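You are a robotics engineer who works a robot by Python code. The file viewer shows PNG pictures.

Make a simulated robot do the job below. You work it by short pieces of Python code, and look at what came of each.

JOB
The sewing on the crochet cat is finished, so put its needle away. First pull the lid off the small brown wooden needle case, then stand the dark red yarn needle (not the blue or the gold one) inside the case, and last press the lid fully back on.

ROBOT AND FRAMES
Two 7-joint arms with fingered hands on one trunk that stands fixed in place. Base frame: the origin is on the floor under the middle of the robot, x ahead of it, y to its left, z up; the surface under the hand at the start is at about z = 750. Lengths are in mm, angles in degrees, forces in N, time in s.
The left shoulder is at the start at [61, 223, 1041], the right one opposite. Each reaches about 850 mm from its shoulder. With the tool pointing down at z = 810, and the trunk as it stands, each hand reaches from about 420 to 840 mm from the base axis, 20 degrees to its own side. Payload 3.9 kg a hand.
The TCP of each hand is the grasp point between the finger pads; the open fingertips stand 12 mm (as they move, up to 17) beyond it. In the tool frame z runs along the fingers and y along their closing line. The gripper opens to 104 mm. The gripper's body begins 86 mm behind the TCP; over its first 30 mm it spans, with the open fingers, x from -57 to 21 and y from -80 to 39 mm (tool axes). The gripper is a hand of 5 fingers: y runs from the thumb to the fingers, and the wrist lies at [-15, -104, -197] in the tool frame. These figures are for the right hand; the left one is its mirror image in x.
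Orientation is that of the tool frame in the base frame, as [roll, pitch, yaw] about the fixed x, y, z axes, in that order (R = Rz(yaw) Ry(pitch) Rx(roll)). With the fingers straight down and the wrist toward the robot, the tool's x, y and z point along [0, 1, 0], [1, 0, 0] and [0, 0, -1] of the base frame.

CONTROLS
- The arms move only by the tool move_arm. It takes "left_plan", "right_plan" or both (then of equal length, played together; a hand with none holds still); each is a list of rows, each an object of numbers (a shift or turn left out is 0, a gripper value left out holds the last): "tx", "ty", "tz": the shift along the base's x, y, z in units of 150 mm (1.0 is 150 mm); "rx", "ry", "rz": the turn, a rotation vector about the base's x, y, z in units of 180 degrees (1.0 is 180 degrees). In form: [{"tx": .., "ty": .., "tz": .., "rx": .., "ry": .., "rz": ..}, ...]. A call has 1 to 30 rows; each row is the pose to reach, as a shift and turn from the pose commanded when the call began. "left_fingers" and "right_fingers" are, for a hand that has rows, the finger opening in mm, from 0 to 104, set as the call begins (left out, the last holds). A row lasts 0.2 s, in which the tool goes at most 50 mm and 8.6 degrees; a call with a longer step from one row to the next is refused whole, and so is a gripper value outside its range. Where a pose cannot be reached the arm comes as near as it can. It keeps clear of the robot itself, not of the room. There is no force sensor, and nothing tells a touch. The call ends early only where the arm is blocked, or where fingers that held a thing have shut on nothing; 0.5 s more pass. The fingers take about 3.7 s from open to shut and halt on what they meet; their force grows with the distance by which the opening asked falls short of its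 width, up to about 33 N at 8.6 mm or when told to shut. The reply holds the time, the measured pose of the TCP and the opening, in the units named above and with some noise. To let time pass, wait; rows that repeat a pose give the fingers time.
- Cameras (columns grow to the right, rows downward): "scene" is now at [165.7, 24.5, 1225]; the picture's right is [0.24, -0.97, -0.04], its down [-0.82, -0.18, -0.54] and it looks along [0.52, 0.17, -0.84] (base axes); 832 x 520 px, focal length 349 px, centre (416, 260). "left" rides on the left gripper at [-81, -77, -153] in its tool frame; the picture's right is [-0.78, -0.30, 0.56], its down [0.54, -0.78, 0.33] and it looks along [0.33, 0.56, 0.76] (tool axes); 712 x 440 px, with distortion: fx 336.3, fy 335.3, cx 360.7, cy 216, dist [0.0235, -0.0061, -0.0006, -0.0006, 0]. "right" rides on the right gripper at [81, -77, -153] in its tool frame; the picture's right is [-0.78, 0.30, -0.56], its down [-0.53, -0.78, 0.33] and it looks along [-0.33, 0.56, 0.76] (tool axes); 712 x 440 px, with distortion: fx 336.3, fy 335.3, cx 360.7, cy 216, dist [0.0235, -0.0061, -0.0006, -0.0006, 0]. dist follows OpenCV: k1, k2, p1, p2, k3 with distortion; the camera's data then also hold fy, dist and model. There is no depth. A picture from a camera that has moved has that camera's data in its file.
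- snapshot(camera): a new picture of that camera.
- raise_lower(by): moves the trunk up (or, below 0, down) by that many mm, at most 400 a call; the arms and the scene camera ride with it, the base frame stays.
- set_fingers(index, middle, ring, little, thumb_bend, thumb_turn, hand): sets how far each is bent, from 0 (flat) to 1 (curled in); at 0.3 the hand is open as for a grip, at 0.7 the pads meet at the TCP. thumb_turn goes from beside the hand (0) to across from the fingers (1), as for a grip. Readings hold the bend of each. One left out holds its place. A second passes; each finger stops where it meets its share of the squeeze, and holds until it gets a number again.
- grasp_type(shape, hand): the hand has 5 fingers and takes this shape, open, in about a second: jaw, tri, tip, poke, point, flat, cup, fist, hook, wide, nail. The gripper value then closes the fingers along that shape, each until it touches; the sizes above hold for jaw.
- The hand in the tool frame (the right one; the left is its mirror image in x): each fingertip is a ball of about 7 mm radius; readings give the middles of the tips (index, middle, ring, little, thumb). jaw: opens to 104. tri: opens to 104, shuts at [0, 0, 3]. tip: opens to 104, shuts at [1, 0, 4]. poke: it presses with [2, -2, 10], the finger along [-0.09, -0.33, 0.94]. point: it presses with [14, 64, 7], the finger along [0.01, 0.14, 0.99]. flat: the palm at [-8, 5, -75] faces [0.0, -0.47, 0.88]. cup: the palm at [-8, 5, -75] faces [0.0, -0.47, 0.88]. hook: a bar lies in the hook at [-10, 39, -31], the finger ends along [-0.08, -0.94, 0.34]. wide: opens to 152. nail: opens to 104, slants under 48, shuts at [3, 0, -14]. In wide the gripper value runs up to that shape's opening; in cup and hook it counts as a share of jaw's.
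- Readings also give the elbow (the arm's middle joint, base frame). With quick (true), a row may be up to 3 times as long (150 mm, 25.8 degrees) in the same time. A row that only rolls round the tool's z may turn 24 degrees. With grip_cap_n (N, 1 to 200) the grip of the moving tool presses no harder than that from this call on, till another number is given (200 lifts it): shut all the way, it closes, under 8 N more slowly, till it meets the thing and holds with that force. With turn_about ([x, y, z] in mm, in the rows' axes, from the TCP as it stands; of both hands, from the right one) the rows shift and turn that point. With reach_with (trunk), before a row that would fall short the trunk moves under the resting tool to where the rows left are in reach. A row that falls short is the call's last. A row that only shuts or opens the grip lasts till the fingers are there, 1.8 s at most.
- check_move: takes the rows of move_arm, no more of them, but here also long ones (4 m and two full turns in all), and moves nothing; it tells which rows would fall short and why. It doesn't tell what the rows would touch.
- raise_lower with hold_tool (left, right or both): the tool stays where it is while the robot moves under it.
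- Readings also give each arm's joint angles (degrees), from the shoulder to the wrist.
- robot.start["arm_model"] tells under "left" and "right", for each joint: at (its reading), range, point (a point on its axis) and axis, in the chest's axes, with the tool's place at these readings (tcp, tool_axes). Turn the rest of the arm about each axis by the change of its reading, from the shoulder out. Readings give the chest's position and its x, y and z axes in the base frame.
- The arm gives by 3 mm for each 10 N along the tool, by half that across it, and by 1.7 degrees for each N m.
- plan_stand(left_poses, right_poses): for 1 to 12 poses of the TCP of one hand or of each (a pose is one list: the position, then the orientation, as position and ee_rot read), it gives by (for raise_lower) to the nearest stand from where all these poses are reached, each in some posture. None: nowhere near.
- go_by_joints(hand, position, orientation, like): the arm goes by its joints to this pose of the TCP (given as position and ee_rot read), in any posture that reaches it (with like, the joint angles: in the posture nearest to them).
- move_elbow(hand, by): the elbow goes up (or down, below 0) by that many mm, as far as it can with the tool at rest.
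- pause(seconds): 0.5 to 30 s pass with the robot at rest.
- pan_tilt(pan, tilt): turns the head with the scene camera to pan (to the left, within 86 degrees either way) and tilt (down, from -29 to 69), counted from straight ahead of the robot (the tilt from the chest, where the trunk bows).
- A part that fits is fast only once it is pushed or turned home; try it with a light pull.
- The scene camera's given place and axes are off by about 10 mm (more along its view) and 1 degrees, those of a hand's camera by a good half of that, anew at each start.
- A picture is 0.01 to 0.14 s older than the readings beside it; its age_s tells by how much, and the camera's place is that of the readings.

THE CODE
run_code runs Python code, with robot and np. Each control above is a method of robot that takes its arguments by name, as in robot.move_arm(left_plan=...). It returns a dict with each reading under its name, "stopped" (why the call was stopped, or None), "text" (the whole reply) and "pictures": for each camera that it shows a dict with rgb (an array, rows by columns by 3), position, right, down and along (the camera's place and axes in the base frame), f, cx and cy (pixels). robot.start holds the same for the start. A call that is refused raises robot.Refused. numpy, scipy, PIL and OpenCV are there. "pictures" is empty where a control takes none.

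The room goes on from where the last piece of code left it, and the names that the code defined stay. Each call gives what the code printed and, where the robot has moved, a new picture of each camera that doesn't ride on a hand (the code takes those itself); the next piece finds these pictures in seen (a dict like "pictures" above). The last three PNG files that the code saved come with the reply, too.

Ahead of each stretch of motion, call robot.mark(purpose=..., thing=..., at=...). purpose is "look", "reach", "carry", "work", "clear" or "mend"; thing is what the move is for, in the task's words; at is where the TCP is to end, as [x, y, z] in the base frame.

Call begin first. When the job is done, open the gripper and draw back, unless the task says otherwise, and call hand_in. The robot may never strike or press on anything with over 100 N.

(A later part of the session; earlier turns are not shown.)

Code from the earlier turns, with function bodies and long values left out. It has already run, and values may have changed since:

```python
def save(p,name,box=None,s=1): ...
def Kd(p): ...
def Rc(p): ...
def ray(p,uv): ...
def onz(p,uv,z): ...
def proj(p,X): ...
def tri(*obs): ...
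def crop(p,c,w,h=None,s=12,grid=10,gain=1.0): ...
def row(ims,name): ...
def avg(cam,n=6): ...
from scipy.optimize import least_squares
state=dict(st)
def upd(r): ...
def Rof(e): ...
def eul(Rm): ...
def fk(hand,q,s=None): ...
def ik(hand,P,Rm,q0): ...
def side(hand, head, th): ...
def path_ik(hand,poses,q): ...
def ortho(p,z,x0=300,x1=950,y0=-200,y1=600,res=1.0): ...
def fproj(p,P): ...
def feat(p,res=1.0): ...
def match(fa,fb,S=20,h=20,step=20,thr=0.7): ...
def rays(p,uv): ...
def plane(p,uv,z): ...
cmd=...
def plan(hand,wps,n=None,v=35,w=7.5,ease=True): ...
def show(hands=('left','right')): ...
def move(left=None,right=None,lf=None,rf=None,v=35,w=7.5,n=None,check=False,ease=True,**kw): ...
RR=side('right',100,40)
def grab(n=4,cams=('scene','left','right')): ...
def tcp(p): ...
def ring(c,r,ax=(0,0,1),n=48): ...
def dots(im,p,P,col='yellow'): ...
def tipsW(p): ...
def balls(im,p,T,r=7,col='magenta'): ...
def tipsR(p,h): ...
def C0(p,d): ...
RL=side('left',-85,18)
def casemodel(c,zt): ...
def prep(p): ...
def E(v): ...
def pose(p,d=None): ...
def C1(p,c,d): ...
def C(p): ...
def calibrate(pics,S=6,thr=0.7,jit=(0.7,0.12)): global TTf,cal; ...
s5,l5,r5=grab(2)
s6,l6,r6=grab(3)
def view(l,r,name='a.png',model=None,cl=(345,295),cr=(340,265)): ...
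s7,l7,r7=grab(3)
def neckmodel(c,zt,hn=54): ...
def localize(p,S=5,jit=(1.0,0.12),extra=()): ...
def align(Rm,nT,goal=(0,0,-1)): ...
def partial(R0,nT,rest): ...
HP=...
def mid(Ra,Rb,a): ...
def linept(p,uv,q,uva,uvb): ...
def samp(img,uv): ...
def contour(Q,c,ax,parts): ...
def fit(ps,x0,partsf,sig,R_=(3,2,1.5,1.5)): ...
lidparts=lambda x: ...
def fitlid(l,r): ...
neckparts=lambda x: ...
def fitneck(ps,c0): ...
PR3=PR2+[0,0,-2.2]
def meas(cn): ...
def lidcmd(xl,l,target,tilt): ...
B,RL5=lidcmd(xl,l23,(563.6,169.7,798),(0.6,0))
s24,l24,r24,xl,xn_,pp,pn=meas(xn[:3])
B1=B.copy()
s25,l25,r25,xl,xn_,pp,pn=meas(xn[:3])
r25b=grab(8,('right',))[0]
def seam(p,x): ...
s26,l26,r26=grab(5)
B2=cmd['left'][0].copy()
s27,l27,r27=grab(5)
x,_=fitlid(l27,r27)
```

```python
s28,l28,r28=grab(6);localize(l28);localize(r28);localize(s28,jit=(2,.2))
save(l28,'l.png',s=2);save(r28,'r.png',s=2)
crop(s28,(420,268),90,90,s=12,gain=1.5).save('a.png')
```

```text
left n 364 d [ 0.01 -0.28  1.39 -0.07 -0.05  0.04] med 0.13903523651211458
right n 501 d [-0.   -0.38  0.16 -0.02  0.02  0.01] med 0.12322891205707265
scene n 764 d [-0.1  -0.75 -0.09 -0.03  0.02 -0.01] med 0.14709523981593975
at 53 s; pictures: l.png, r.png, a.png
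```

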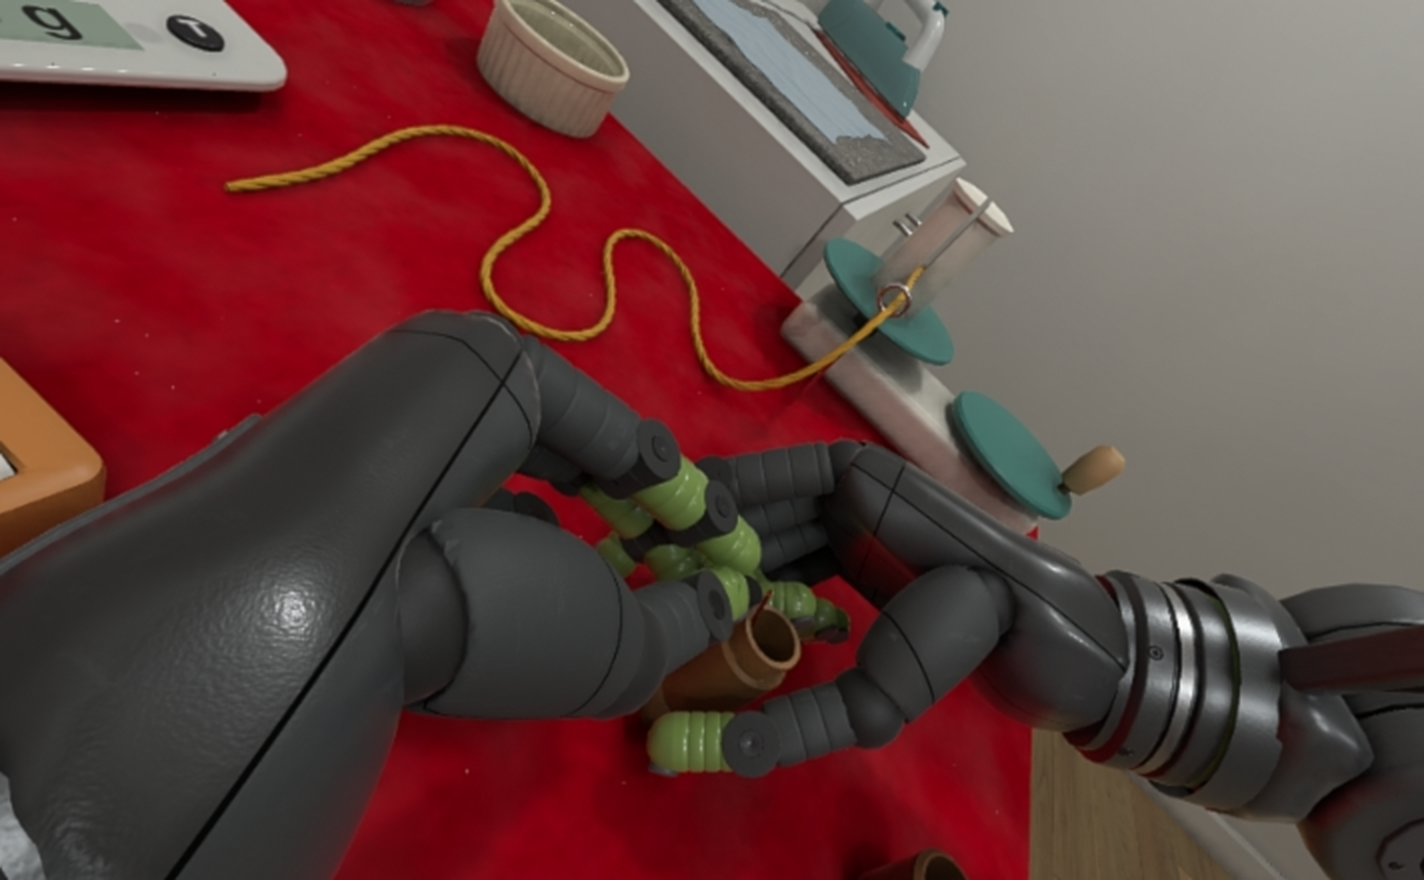

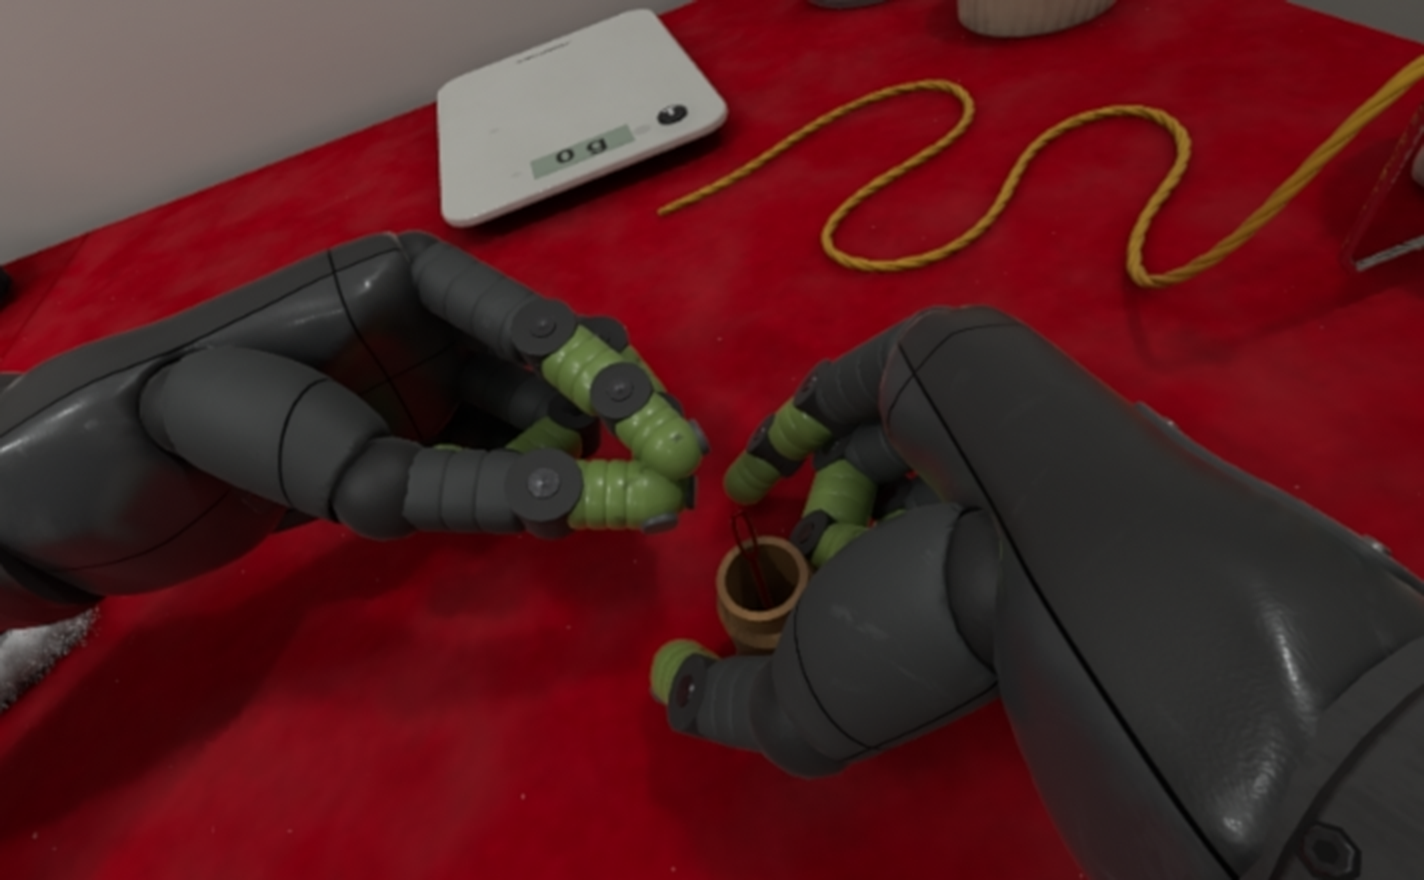

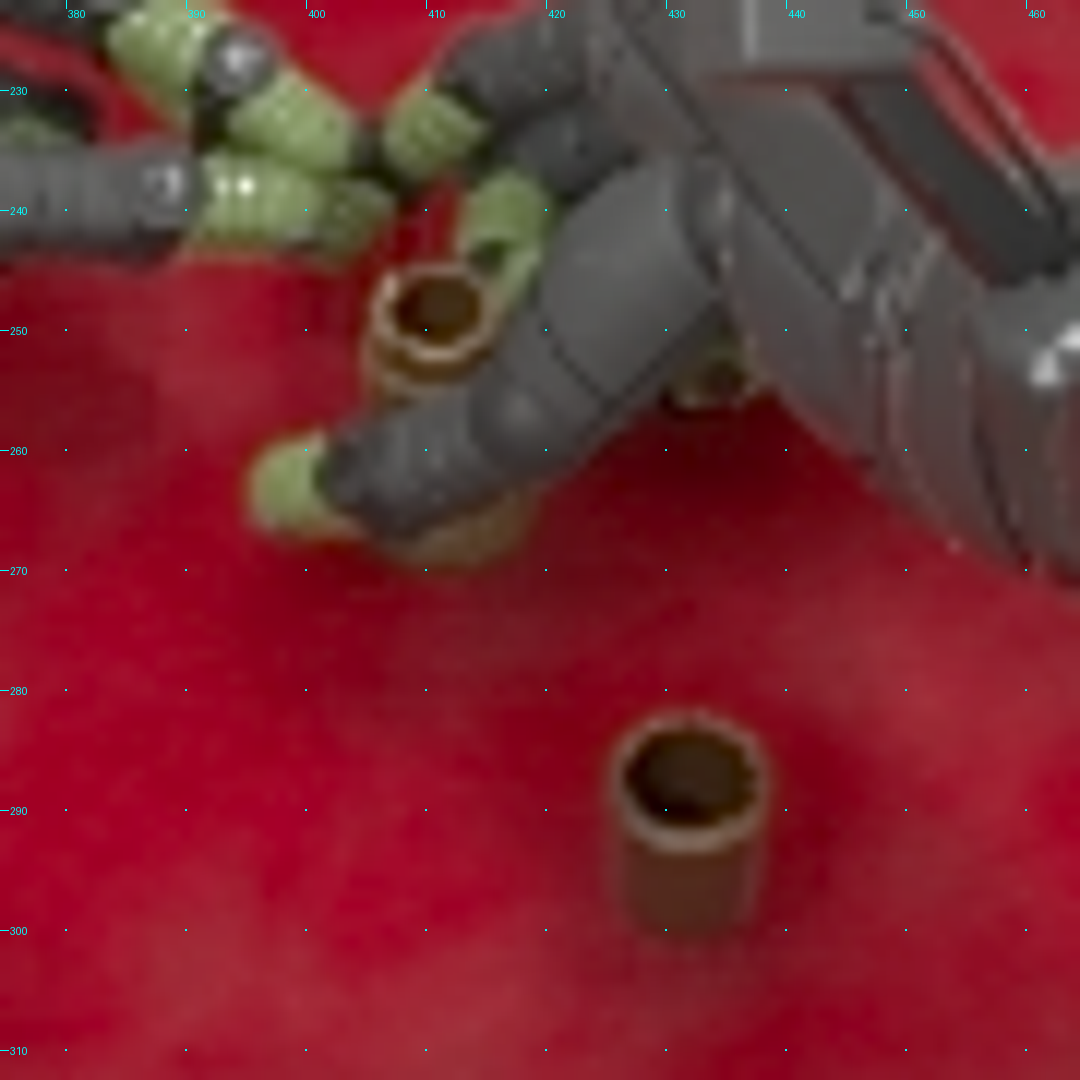

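```python
m2,e=tri((C(l28),(386.3,318.5)),(C(r28),(381,289)),(C(s28),(410.8,248.3)));print(m2,e)
xn,pn=fitneck([l28,r28,s28],m2)
lid,e=tri((C(s28),(432,287.3)),(C(l28),(470,439)));print(lid,e,plane(C(s28),[(432,287.3)],749+34.3))
lid=plane(C(s28),[(432,287.3)],749+34.3)[0]
print('eye',tri((C(l28),(385,295)),(C(r28),(369,254.5))))
P,Rm=pose(r28);print('case in right tool',(np.array([xn[:3],xn[:3]-[0,0,29]])-P)@Rm)
row([dots(crop(l28,(360,335),100,s=7,gain=1.4),l28,neckmodel(xn[:2],748.4,53)),dots(crop(l28,(460,420),50,40,s=10,gain=1.6),l28,ring(lid,12.5)),dots(crop(s28,(420,272),50,70,s=12,gain=1.6),s28,np.vstack([ring(lid,12.5),ring(lid-[0,0,30],12.5),neckmodel(xn[:2],748.4,53)]))],'a.png')
print('edge',plane(C(s28),[(583,248),(480,305),(300,405),(150,490)],749))
```

```text
[554.45 143.01 801.3 ] [np.float64(0.4), np.float64(0.4), np.float64(0.5)]
fit [554.89 143.07 801.34  -1.03  -0.14  12.89] n [np.int64(91), np.int64(75), np.int64(71)] med px 0.20552634676220427
[487.75  83.28 781.94] [np.float64(1.5), np.float64(1.5)] [[485.16  83.56 783.3 ]]
eye (array([563.17, 150.27, 812.63]), [np.float64(0.2), np.float64(0.2)])
case in right tool [[  7.87 -15.12 -34.59]
 [-14.33 -15.07 -15.93]]
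edge [[ 691.05 -210.13  749.  ]
 [ 490.64  -11.49  749.  ]
 [ 233.19  242.87  749.  ]
 [  75.56  395.54  749.  ]]
at 53 s; pictures: a.png
```

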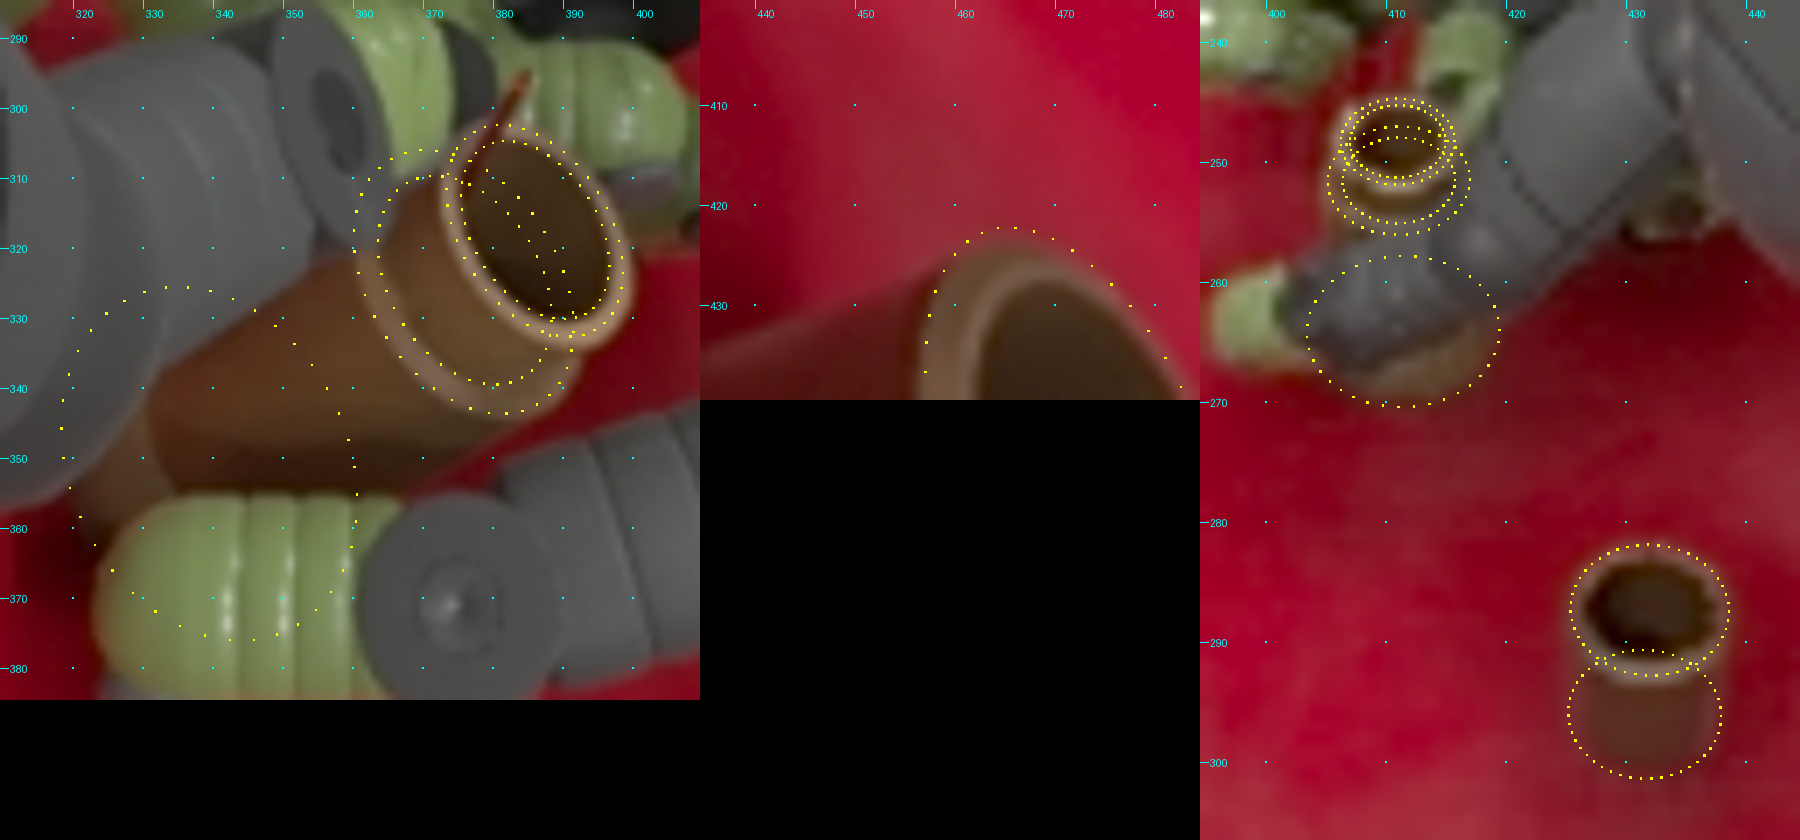

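```python
cc=xn[:2].copy()
for h in (105,115,125):
    print(h);path_ik('right',[((520,80,850),side('right',h,90)),((485,83,770),side('right',h,135)),((485,83,763),side('right',h,45)),((485,83,763),side('right',h,122)),((555,143,830),side('right',100,32))],state['right_joint angles'])
for h in (-110,-130):
    print(h);path_ik('left',[((500,120,870),side('left',h,90)),((485,83,770),side('left',h,135)),((485,83,763),side('left',h,45)),((485,83,763),side('left',h,120))],state['left_joint angles'])
```

```text
105
right [520  80 850] [  81.    9.  -91.   88. -137.   72. -109.] err 0.0 elbow [ 348. -254. 1068.] wrist [ 423.   38. 1047.]
right [485  83 770] [  76.  -20. -114.   62. -146.   95. -116.] err 0.0 elbow [ 314.  -95. 1041.] wrist [351. 180. 920.]
right [485  83 763] [  62.   25.  -90.   87. -136.   21. -100.] err 0.0 elbow [ 287. -346.  978.] wrist [423. -89. 892.]
right [485  83 763] [  77.  -12. -109.   72. -145.   89. -110.] err 0.0 elbow [ 331. -138. 1043.] wrist [360. 145. 938.]
right [555 143 830] [  66.   15.  -87.   72. -116.   13. -109.] err 0.0 elbow [ 314. -290.  992.] wrist [482. -48. 922.]
115
right [520  80 850] [  83.   11.  -93.   88. -132.   64. -118.] err 0.0 elbow [ 348. -267. 1079.] wrist [ 432.   22. 1047.]
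right [485  83 770] [  79.  -16. -117.   71. -148.   91. -117.] err 0.0 elbow [ 327. -117. 1052.] wrist [336. 156. 920.]
right [485  83 763] [  61.   24.  -87.   80.  -97.   22. -145.] err 0.1 elbow [ 289. -337.  976.] wrist [454. -97. 892.]
right [485  83 763] [  73.   -6. -104.   78. -155.   87. -119.] err 0.0 elbow [ 330. -169. 1020.] wrist [352. 122. 938.]
right [555 143 830] [  59.   14.  -74.   72. -115.   21. -121.] err 0.0 elbow [ 296. -283.  958.] wrist [483. -48. 922.]
125
right [520  80 850] [  85.   13.  -95.   87. -126.   56. -129.] err 0.0 elbow [ 349. -277. 1090.] wrist [ 443.    8. 1047.]
right [485  83 770] [  81.  -12. -118.   80. -152.   86. -119.] err 0.0 elbow [ 336. -140. 1060.] wrist [326. 129. 920.]
right [485  83 763] [  52.   19.  -68.   73.  -90.   40. -171.] err 3.7 elbow [ 271. -311.  936.] wrist [483. -98. 894.]
right [485  83 763] [  68.   -1.  -98.   84. -163.   83. -130.] err 0.0 elbow [ 322. -198.  995.] wrist [347.  98. 938.]
right [555 143 830] [  53.   12.  -64.   72. -117.   26. -128.] err 0.0 elbow [ 280. -272.  934.] wrist [483. -48. 922.]
-110
left [500 120 870] [ 45.  30. -40. 111.  35. -87.  29.] err 0.0 elbow [231. 376. 932.] wrist [ 407.  170. 1067.]
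left [485  83 770] [  47.   15.  -75.   98.  -11. -100.   31.] err 0.0 elbow [251. 286. 907.] wrist [343.  -2. 920.]
left [485  83 763] [ 27.  30. -31.  88.  76. -53.   9.] err 0.0 elbow [160. 379. 883.] wrist [438. 260. 892.]
left [485  83 763] [ 40.  18. -63. 102.  -4. -91.  30.] err 0.0 elbow [225. 306. 890.] wrist [357.  38. 941.]
-130
left [500 120 870] [ 47.  33. -39. 107.  51. -79.   7.] err 0.0 elbow [231. 392. 944.] wrist [ 430.  199. 1067.]
left [485  83 770] [ 39.  23. -69. 108. -12. -82.  15.] err 0.0 elbow [213. 333. 891.] wrist [322.  51. 920.]
left [485  83 763] [ 37.  24. -31.  71.  87. -71. -15.] err 0.0 elbow [210. 347. 896.] wrist [501. 265. 892.]
left [485  83 763] [ 35.  23. -56. 108.   2. -76.  11.] err 0.0 elbow [195. 338. 882.] wrist [350.  85. 941.]
at 53 s; pictures: none, as the robot has not moved
```

```python
for W in ((520,290,850),(530,270,850),(510,270,845)):
    q=dict(l7);q['P']=np.array(W,float);print(W,fproj(C(q),[(555,143,802),(485,83,767),(485,83,820)]).round().tolist())
hv=np.array([np.cos(np.radians(100)),np.sin(np.radians(100)),0]);yv=RR[:,1]
WL=np.array([520,275,850.])
E1=PR3-62*hv-10*yv+[0,0,30]
robot.mark(purpose='mend',thing='needle case',at=E1.round().tolist())
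move(left=[(cmd['left'][0]+[-2,25,8],RL5),(WL,RL)],right=[(PR3-8*hv-1.5*yv,RR),(PR3-22*hv-10*yv+[0,0,4],RR),(E1,RR)],rf=58,lf=44,n=11,grip_cap_n=10)
s29,l29,r29=grab(3);localize(l29);localize(r29);localize(s29,jit=(2,.2))
save(l29,'l.png',s=2)
```

```text
(520, 290, 850) [[442.0, 297.0], [485.0, 386.0], [532.0, 366.0]]
(530, 270, 850) [[431.0, 305.0], [477.0, 399.0], [526.0, 379.0]]
(510, 270, 845) [[427.0, 282.0], [472.0, 374.0], [519.0, 352.0]]
left pos [518.5, 275.9, 852.3] cmd [520. 275. 850.] drot [0.2 0.3 0.1] w 43.4 elbow [98.7, 411.5, 881.5] q [14.3, 34.8, 3.5, 83.9, 100.8, -56.8, 8.1]
   tips [[-8.6, 28.7, 3.2], [8.9, 29.0, 4.1], [25.4, -6.7, -54.8], [36.2, -8.8, -60.4], [-0.3, -29.8, 2.1]]
right pos [565.8, 103.2, 803.0] cmd [568.1 103.7 801.7] drot [-0.2  0.1 -0. ] w 55.0 elbow [306.2, -303.8, 982.9] q [63.4, 18.0, -81.8, 72.5, -115.7, 20.8, -118.5]
   tips [[0.4, 35.2, 3.9], [-8.7, -4.1, -46.7], [-24.2, -7.1, -56.2], [-36.9, -8.5, -61.4], [0.8, -36.1, 2.9]]
chest [-9.7, 1.6, 1141.9] t 55.4
left n 426 d [ 0.08 -0.5   0.27  0.06 -0.02  0.01] med 0.18078945093222387
right n 809 d [-0.2   0.25 -0.31  0.07  0.01  0.01] med 0.143437671513027
scene n 1020 d [ 0.08 -0.78 -0.08 -0.03  0.01 -0.01] med 0.14261085960826847
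at 55 s; pictures: scene, l.png
```

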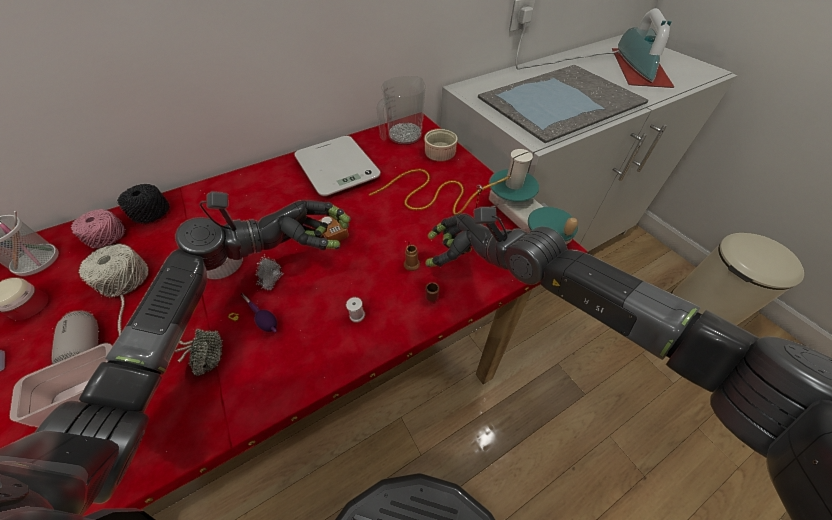

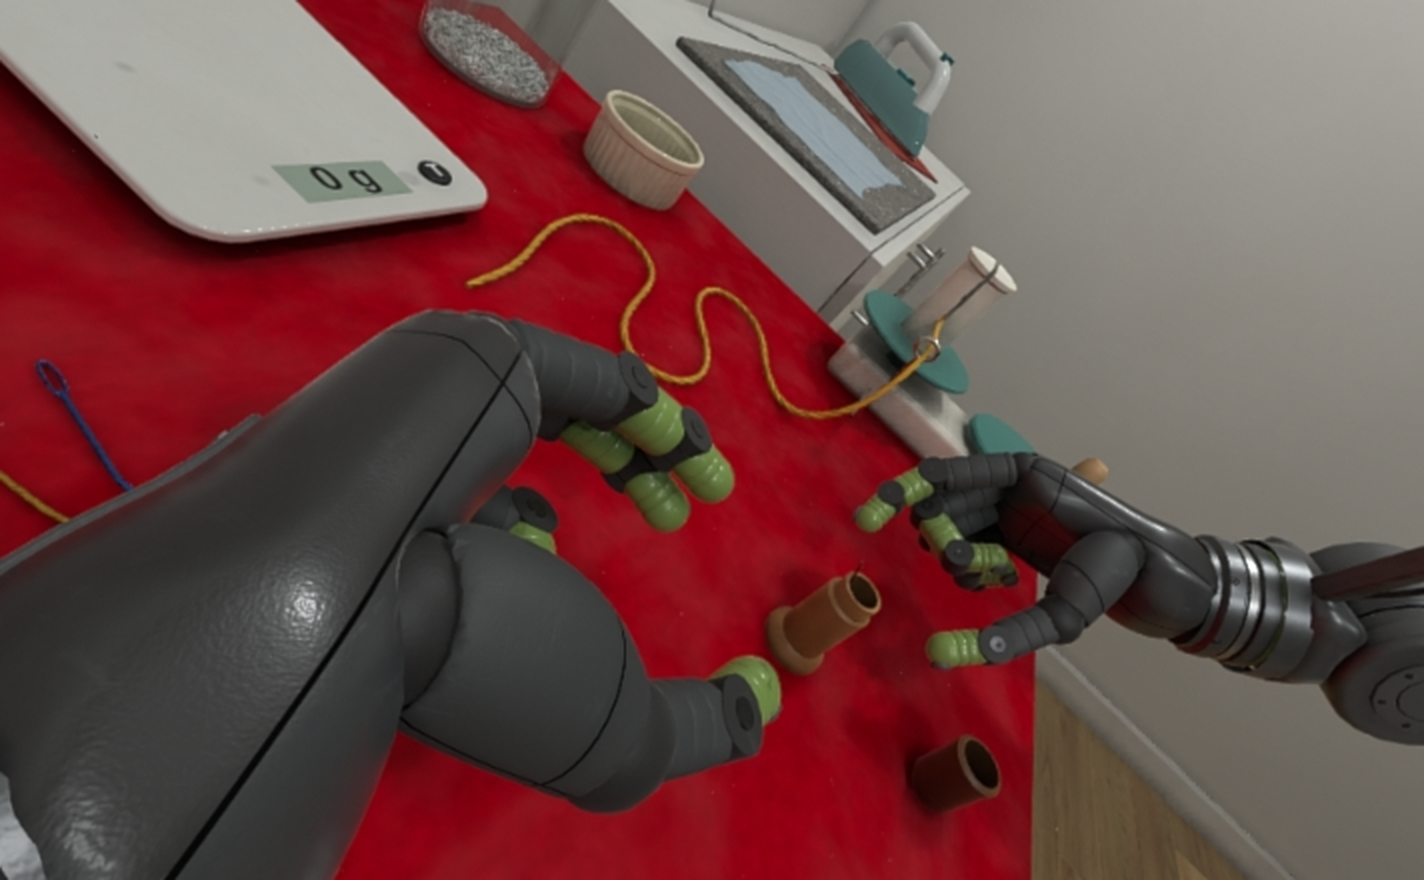

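```python
up=lambda x:[('c',0,x[5],0,360),('s',-27,-3,12.6)]
xu,pu=fit([l29,s29],np.r_[lid,0,0,10],up,np.array([5,5,5,.1,.1,.5]))
xn,pn=fitneck([l29,r29,s29],xn[:3])
row([dots(crop(l29,(478,386),70,s=10,gain=1.6),l29,pu[0]),dots(crop(s29,(432,290),35,s=20,gain=1.6),s29,pu[1])],'a.png')
RA=side('right',120,132);GA=np.r_[xu[:2],767];off=np.array([1.4,0,-0.5])
PA=GA-RA@[0,0,3.2]+off
print(PA+HP@RA.T)
move(right=[((545,80,830),mid(RR,RA,.3)),((500,83,835),mid(RR,RA,.75)),(PA+[0,0,42],RA),(PA,RA)],check=True)
```

```text
fit [484.34  83.55 784.39  -0.03   0.    10.03] n [np.int64(75), np.int64(67)] med px 0.20312761020811415
fit [555.01 143.03 801.24   0.36  -0.21  12.77] n [np.int64(141), np.int64(122), np.int64(115)] med px 0.19993018937005164
[[513.23 125.93 777.05]
 [500.46 158.05 800.08]
 [489.63 166.82 808.55]
 [522.14 110.5  846.92]
 [455.38 176.14 841.03]
 [509.51 120.38 873.9 ]
 [396.54  98.05 800.08]
 [346.83 214.15 812.32]
 [307.86 191.65 812.32]
 [488.01  79.61 761.45]]
16 every row is in reach
right fingertips at the last pose, as now bent (base frame): [[515.0, 101.0, 767.0], [467.0, 105.0, 811.0], [467.0, 98.0, 828.0], [469.0, 93.0, 841.0], [453.0, 66.0, 768.0]]
at 55 s; pictures: scene, a.png
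```

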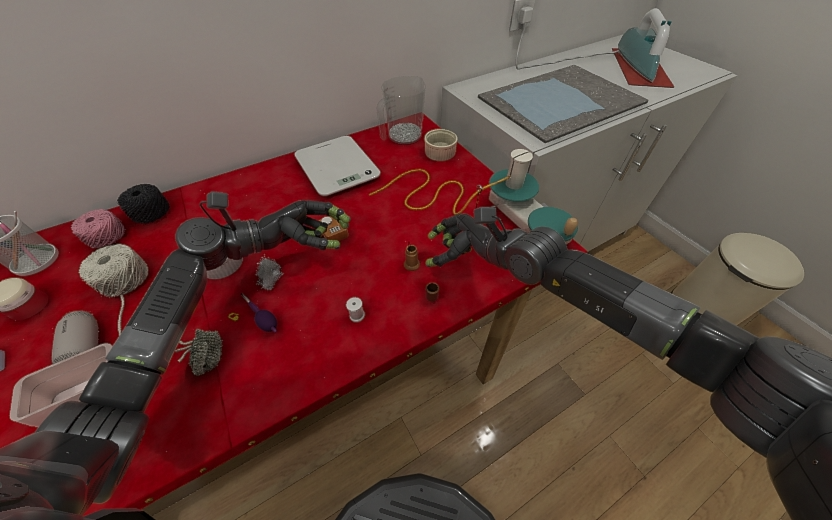

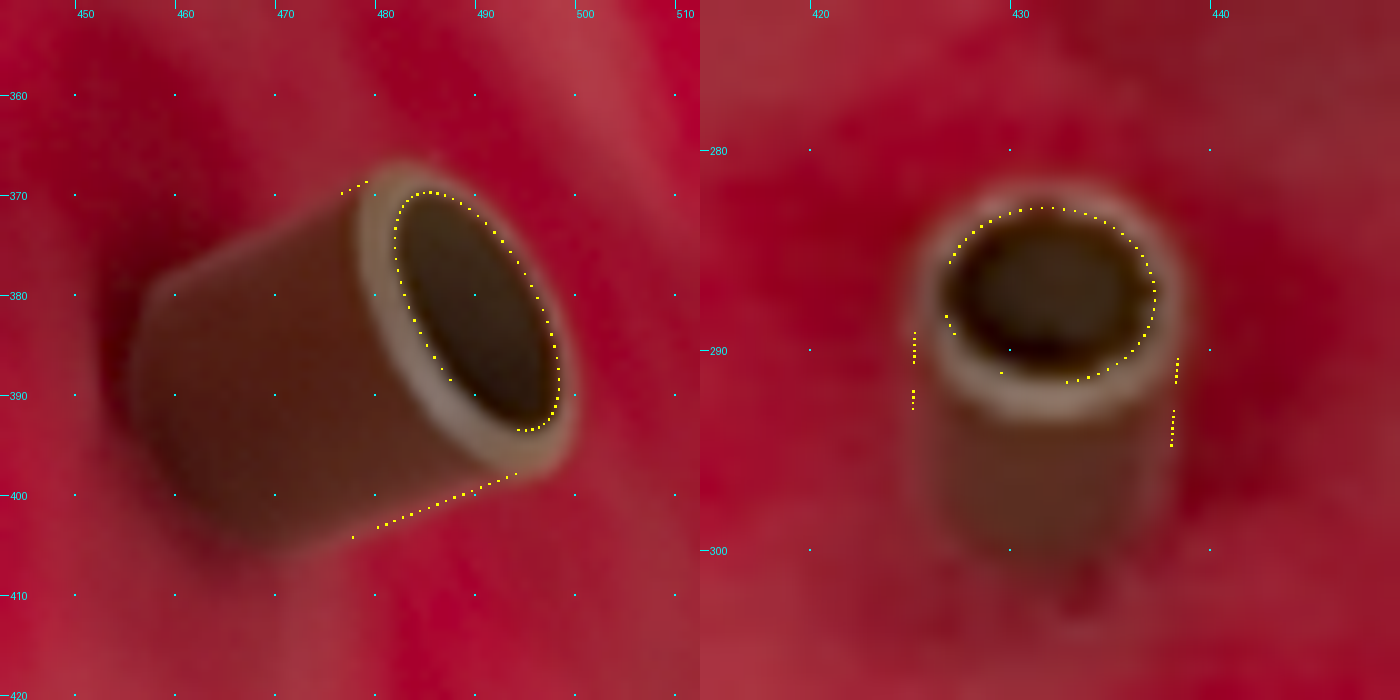

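```python
robot.mark(purpose='mend',thing='lid of the needle case',at=PA.round().tolist())
move(right=[((545,80,830),mid(RR,RA,.3)),((500,83,835),mid(RR,RA,.75)),(PA+[0,0,42],RA),(PA+[0,0,6],RA)],rf=44,v=25)
s30,l30,r30=grab(3);localize(l30);localize(r30)
xu,pu=fit([l30,r30],np.r_[xu[:3],0,0,10],up,np.array([5,5,5,.1,.1,.5]))
P,Rm=pose(r30);print(P,cmd['right'][0]-P,P+Rm@[0,0,3.2])
view(l30,r30,cl=(480,360))
```

```text
right pos [481.0, 86.4, 776.4] cmd [484.7  85.4 774.9] drot [0.1 0.2 0.1] w 44.5 elbow [323.0, -156.4, 1003.9] q [69.8, -7.7, -101.9, 79.3, -163.8, 93.2, -128.4]
   tips [[0.0, 28.3, 3.4], [-8.7, -4.1, -46.7], [-25.3, -7.5, -54.8], [-35.7, -7.0, -61.4], [0.0, -29.5, 2.9]]
chest [-9.5, 2.4, 1140.6] t 59.1
left n 557 d [ 0.1  -0.5   0.12  0.03  0.03  0.04] med 0.13606656710908283
right n 63 d [-0.44 -0.1  -1.48 -0.04 -0.16 -0.1 ] med 0.17008889866009014
fit [482.57  85.73 784.65  -0.01   0.     8.91] n [np.int64(19), np.int64(10)] med px 0.22658733659890956
[482.2   85.76 774.45] [ 2.47 -0.35  0.43] [483.27  83.91 772.07]
at 59 s; pictures: scene, a.png
```

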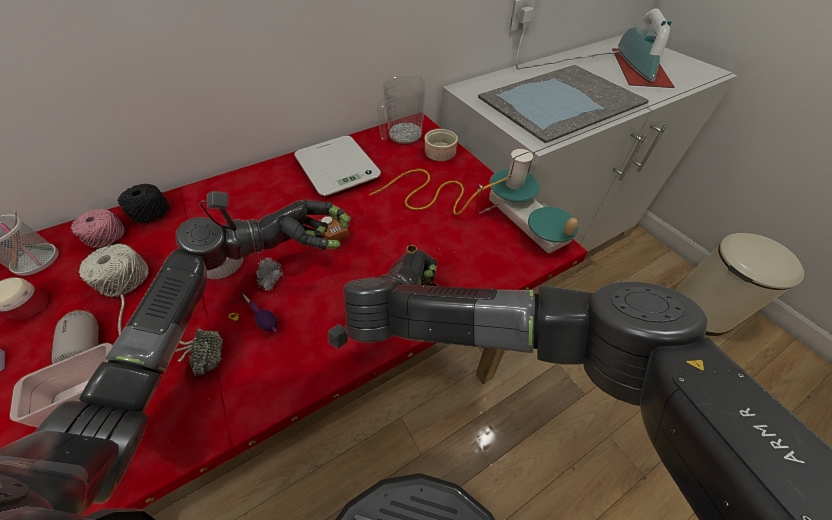

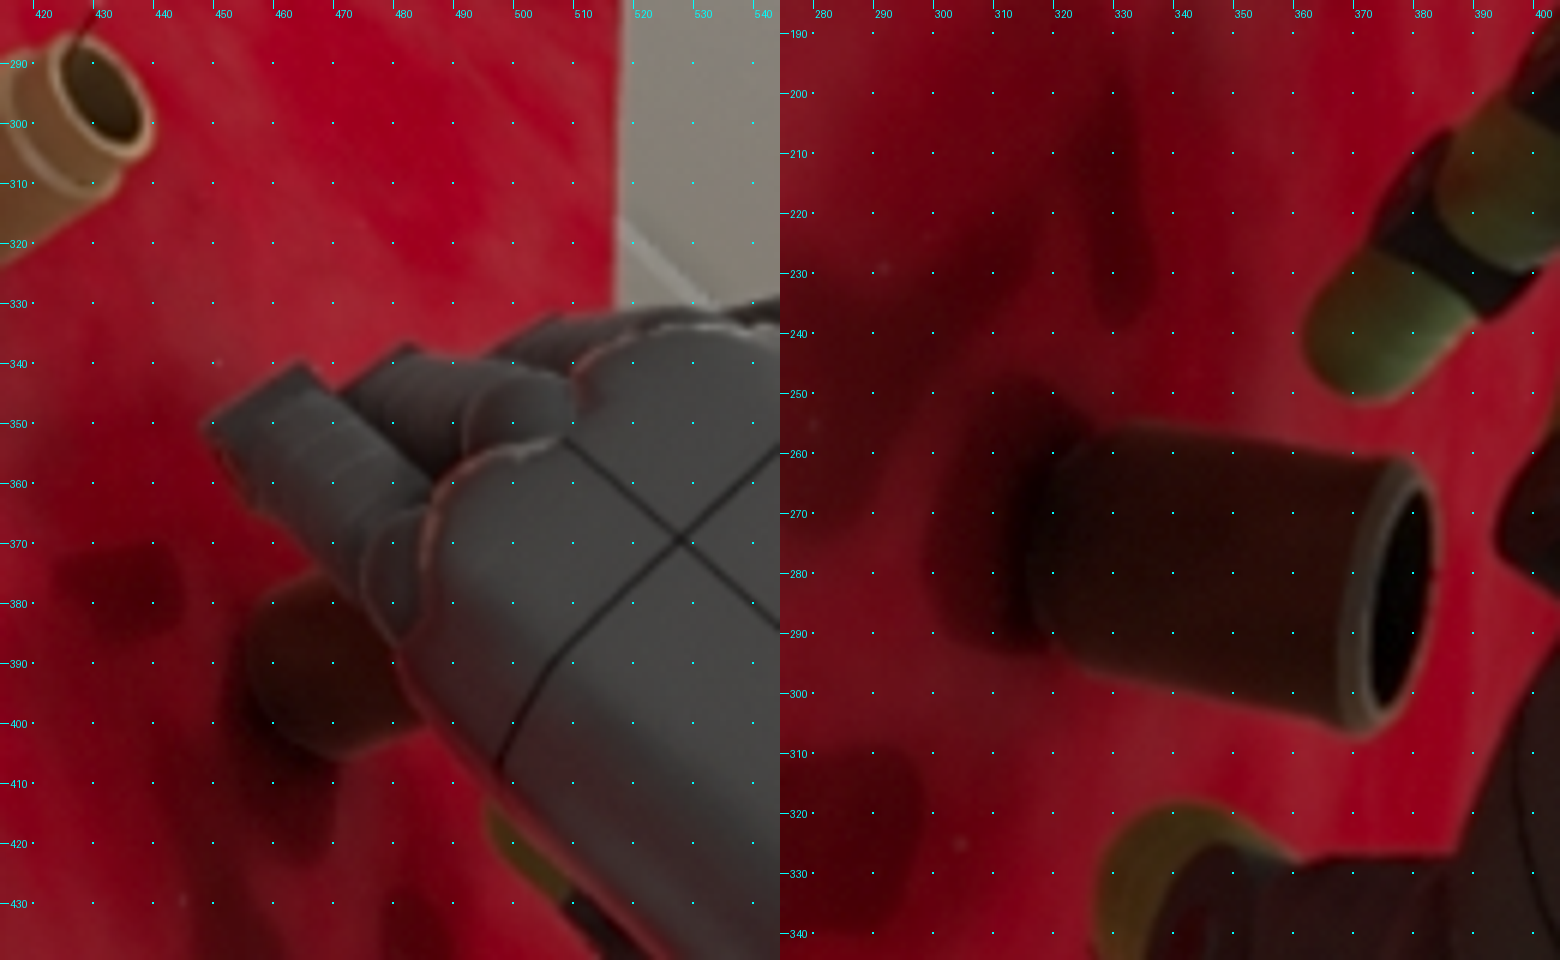

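```python
lidm=np.array([484.34,83.55,784.3]);print(fproj(C(r30),lidm))
PA=cmd['right'][0]+np.r_[lidm[:2],768.3]-(P+Rm@[0,-0.3,3.0])
move(right=[(PA,RA)],n=2)
move(right=[(PA,RA)],n=1,rf=0,grip_cap_n=7)
s31,l31,r31=grab(3)
view(l31,r31,cl=(480,360))
```

```text
[[378.77 285.11]]
right pos [484.2, 84.6, 771.8] cmd [486.1  85.1 771. ] drot [0.3 0.2 0.1] w 44.5 elbow [320.0, -158.4, 1006.0] q [69.6, -7.7, -102.2, 78.6, -164.0, 92.4, -128.2]
   tips [[0.0, 28.3, 3.4], [-8.7, -4.1, -46.7], [-25.3, -7.5, -54.8], [-35.7, -7.0, -61.4], [0.0, -29.5, 2.9]]
chest [-9.4, 2.4, 1140.6] t 59.7
right pos [484.3, 84.5, 771.8] cmd [486.1  85.1 771. ] drot [0.3 0.2 0.1] w 22.9 elbow [320.0, -158.4, 1006.0] q [69.6, -7.7, -102.2, 78.6, -164.0, 92.4, -128.2]
   tips [[0.2, 16.9, 3.9], [-8.7, -4.0, -50.4], [-25.1, -6.9, -58.8], [-35.4, -8.0, -64.9], [-0.1, -17.1, 2.2]]
chest [-9.4, 2.3, 1140.6] t 61.6
at 62 s; pictures: scene, a.png
```

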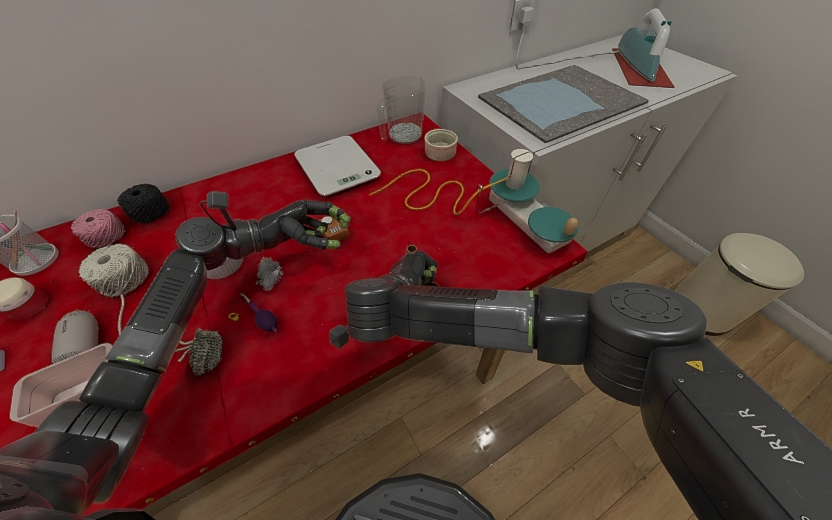

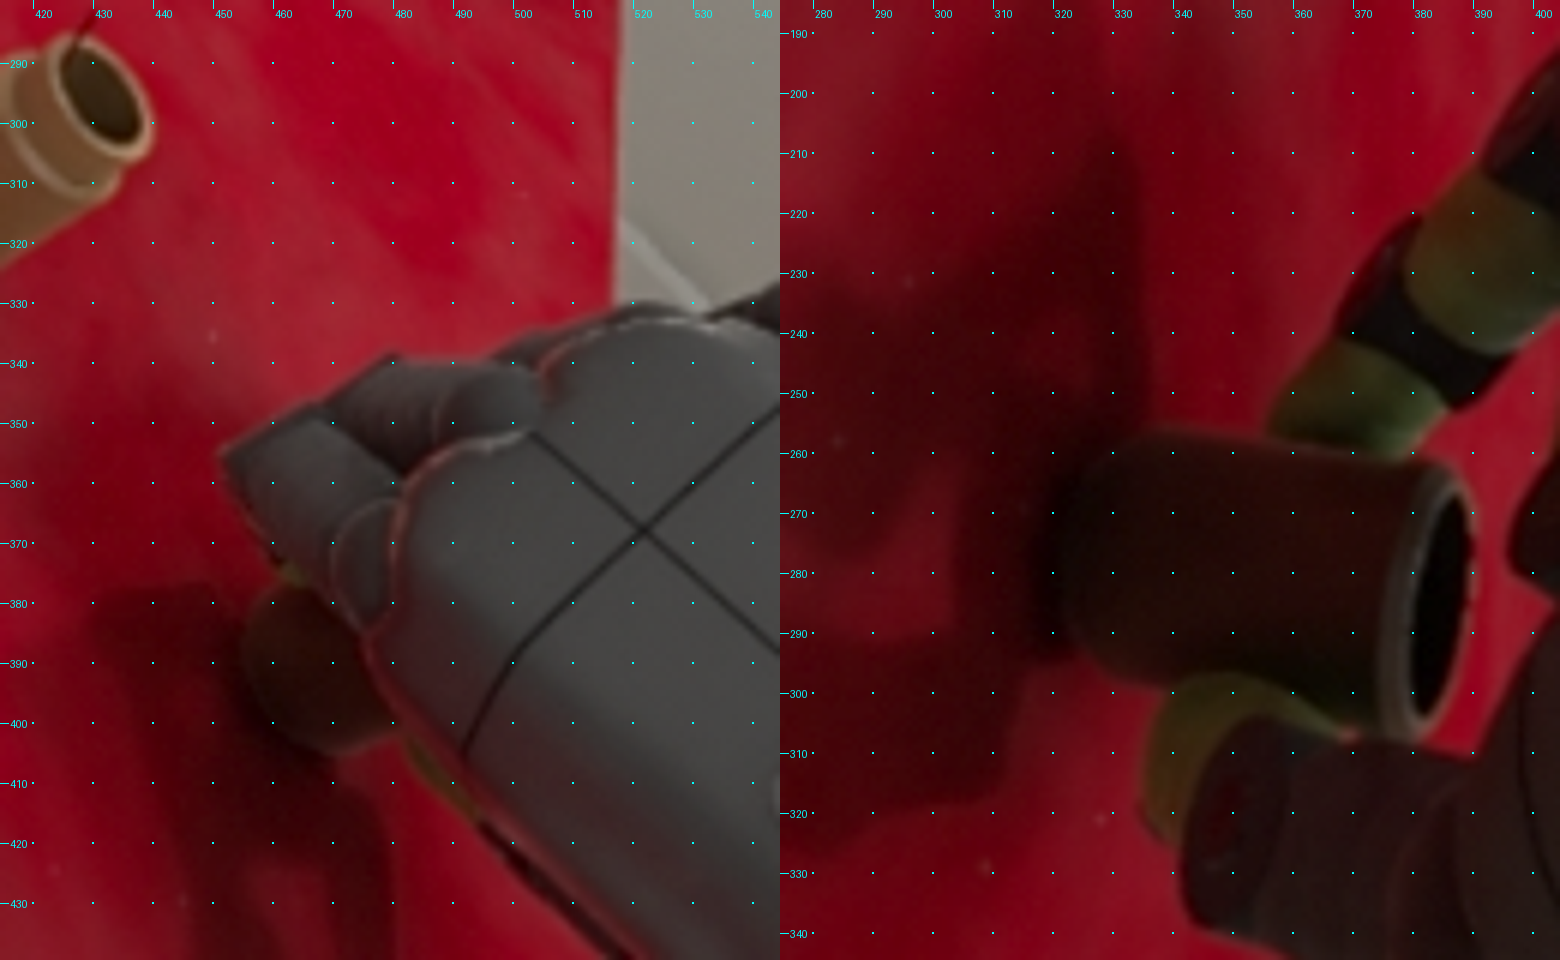

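```python
RB=side('right',112,42);GB=np.array([488,85,749+12.6+6]);PB=GB-RB@[0,0,3]+off
robot.mark(purpose='mend',thing='lid of the needle case',at=(PB-[0,0,6]).round().tolist())
move(right=[(PA+[0,0,14],mid(RA,RB,.08)),((PA+PB)/2+[0,0,18],mid(RA,RB,.6)),(PB,RB)],v=12)
s32,l32,r32=grab(4);localize(l32);localize(r32);localize(s32,jit=(2,.2))
view(l32,r32,cl=(480,360))
```

```text
right pos [488.8, 82.8, 771.4] cmd [490.2  82.9 769.1] drot [ 0.1  0.  -0.1] w 21.5 elbow [281.8, -346.6, 967.3] q [59.1, 24.9, -83.5, 81.9, -100.9, 21.1, -140.8]
   tips [[0.2, 16.9, 3.9], [-7.6, -2.0, -58.9], [-25.6, -3.6, -66.0], [-37.3, -5.2, -71.4], [0.3, -16.7, 2.3]]
chest [-10.2, 1.4, 1143.0] t 64.8
left n 532 d [ 0.08 -0.52  0.1   0.04  0.04  0.06] med 0.13593744375163652
right n 802 d [-0.08  0.15 -0.19  0.   -0.01  0.03] med 0.14974384025195464
scene n 1116 d [ 0.14 -0.79 -0.16 -0.03  0.   -0.01] med 0.13232402078762107
at 65 s; pictures: scene, a.png
```

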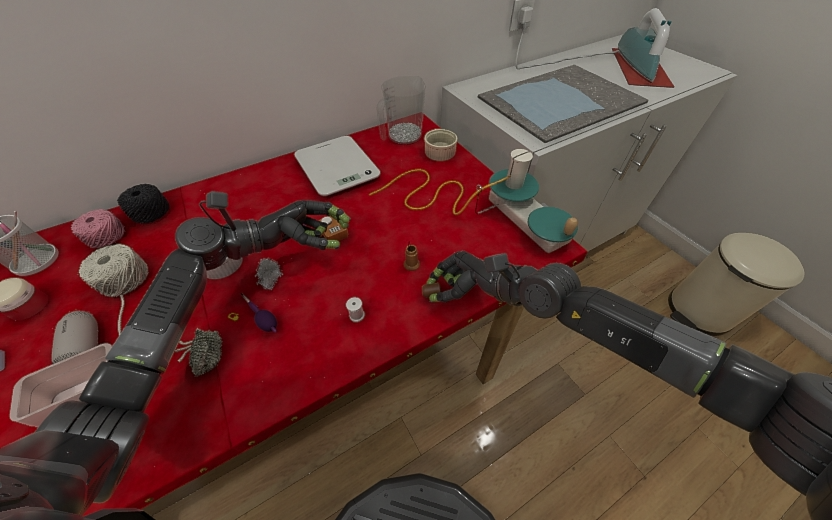

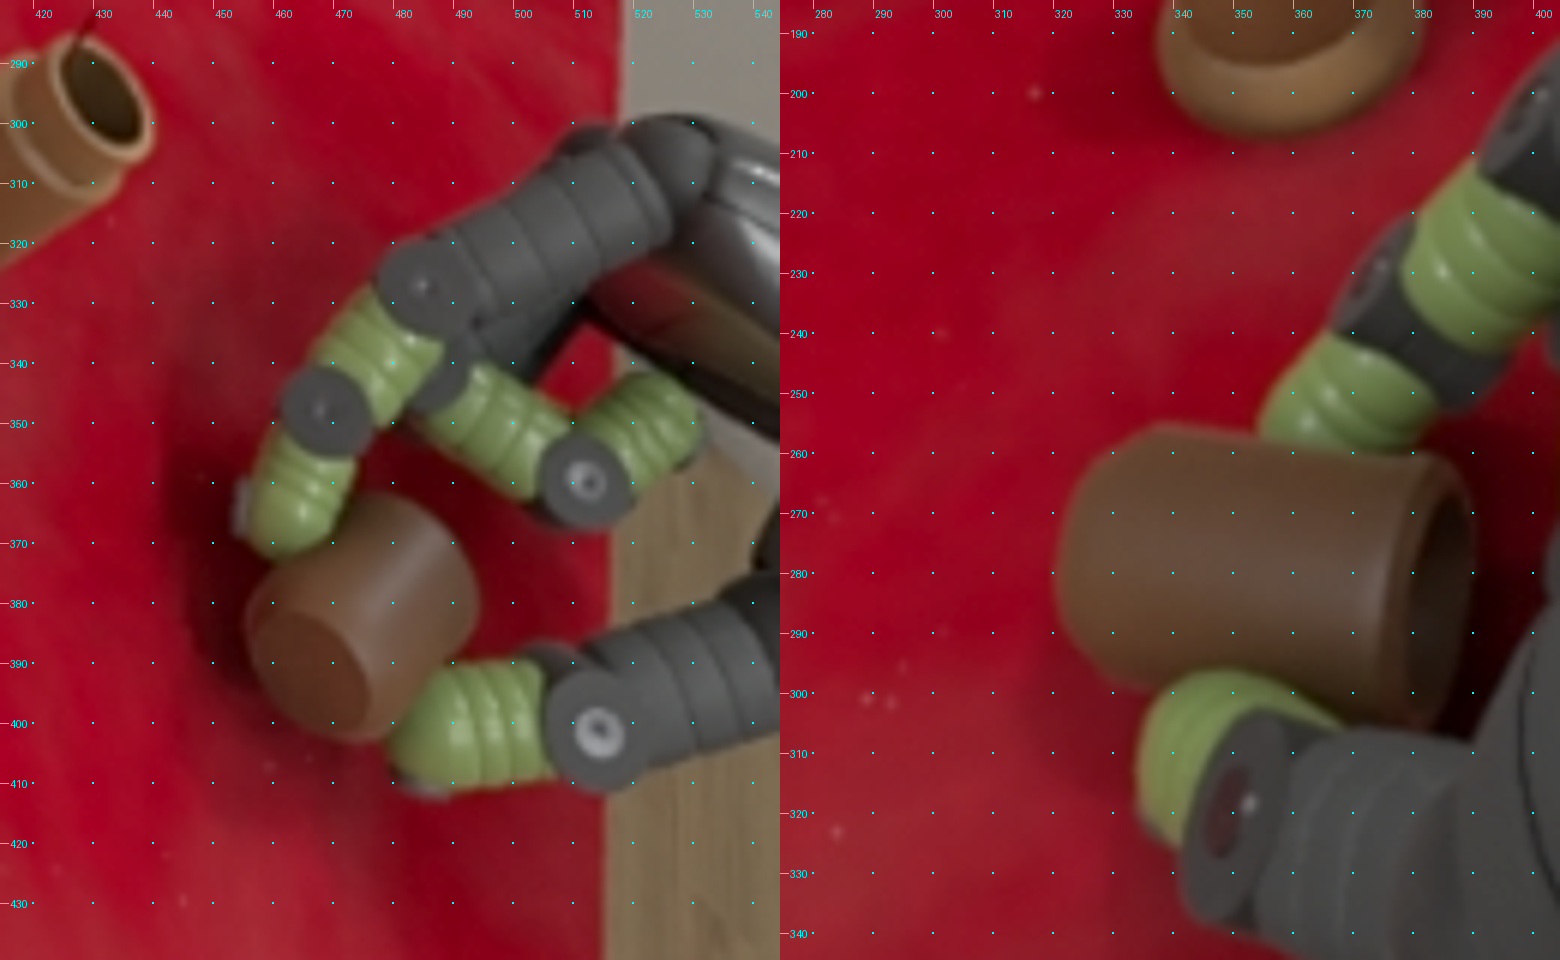

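```python
def fitg(ps,c0,ax0,parts,sig=(5,5,5,6,6),R_=(4,3,2,1.5,1.5),gmin=6):
    ax0=np.array(ax0,float);ax0/=np.linalg.norm(ax0);u=np.cross(ax0,[.6,.5,.62]);u/=np.linalg.norm(u);w=np.cross(ax0,u)
    AX=lambda x:(lambda a:a/np.linalg.norm(a))(ax0+np.radians(x[3])*u+np.radians(x[4])*w)
    x0=np.r_[c0,0,0];x=x0.copy();Qs=[C(p) for p in ps]
    pts=lambda i,x:contour(Qs[i],x[:3],AX(x),parts[i])
    for rg in R_:
        obs=[]
        for i,Q in enumerate(Qs):
            P,T=pts(i,x);a=fproj(Q,P);t=fproj(Q,P+.1*T)-a;t/=np.linalg.norm(t,axis=1)[:,None];n=np.c_[-t[:,1],t[:,0]]
            s=np.arange(-rg,rg+.01,.1);img=Q['rgb'].astype(float)
            f=lambda o:samp(img,a[:,None]+n[:,None]*(s+o)[None,:,None])
            g=np.linalg.norm(f(.8)-f(-.8),axis=2);k=g.argmax(1);e=a+n*s[k][:,None]
            ci=samp(img,e-1.8*n);ratio=ci[:,1]/(ci[:,0]+1)
            obs.append((e,n,(k>0)&(k<len(s)-1)&(g.max(1)>gmin)&(ratio<.82)&(ratio>.15)))
        res=lambda x:np.r_[np.concatenate([(((fproj(Qs[i],pts(i,x)[0])-e)*n).sum(1))[ok]/.4 for i,(e,n,ok) in enumerate(obs)]),(x-x0)/np.array(sig)]
        r=least_squares(res,x,loss='cauchy');x=r.x
    print('fitg',x[:3],AX(x).round(3).tolist(),'n',[int(o[2].sum()) for o in obs],'med',round(np.median(np.abs(r.fun))*.4,2))
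    return x[:3],AX(x),[pts(i,x)[0][o[2]] for i,o in enumerate(obs)]
TOPV=[('c',0,12.55,-90,91),('s',1,28,12.55),('c',33.2,9.05,0,360)];SIDEV=[('s',1,27,12.55)]
P,Rm=pose(r32);ax0=np.array([np.cos(np.radians(112)),np.sin(np.radians(112)),0])
c,ax,pp=fitg([l32,r32],P+Rm@[0,0,3]-14*ax0,ax0,[TOPV,SIDEV]);print(c+14*ax,P+Rm@[0,0,3])
row([dots(crop(l32,(478,386),70,s=10,gain=1.6),l32,pp[0]),dots(crop(r32,(355,280),90,s=8,gain=1.6),r32,pp[1])],'a.png')
```

```text
fitg [493.83  72.35 770.29] [-0.376, 0.926, -0.028] n [126, 32] med 0.21
[488.57  85.32 769.9 ] [488.67  85.13 768.31]
at 65 s; pictures: a.png
```

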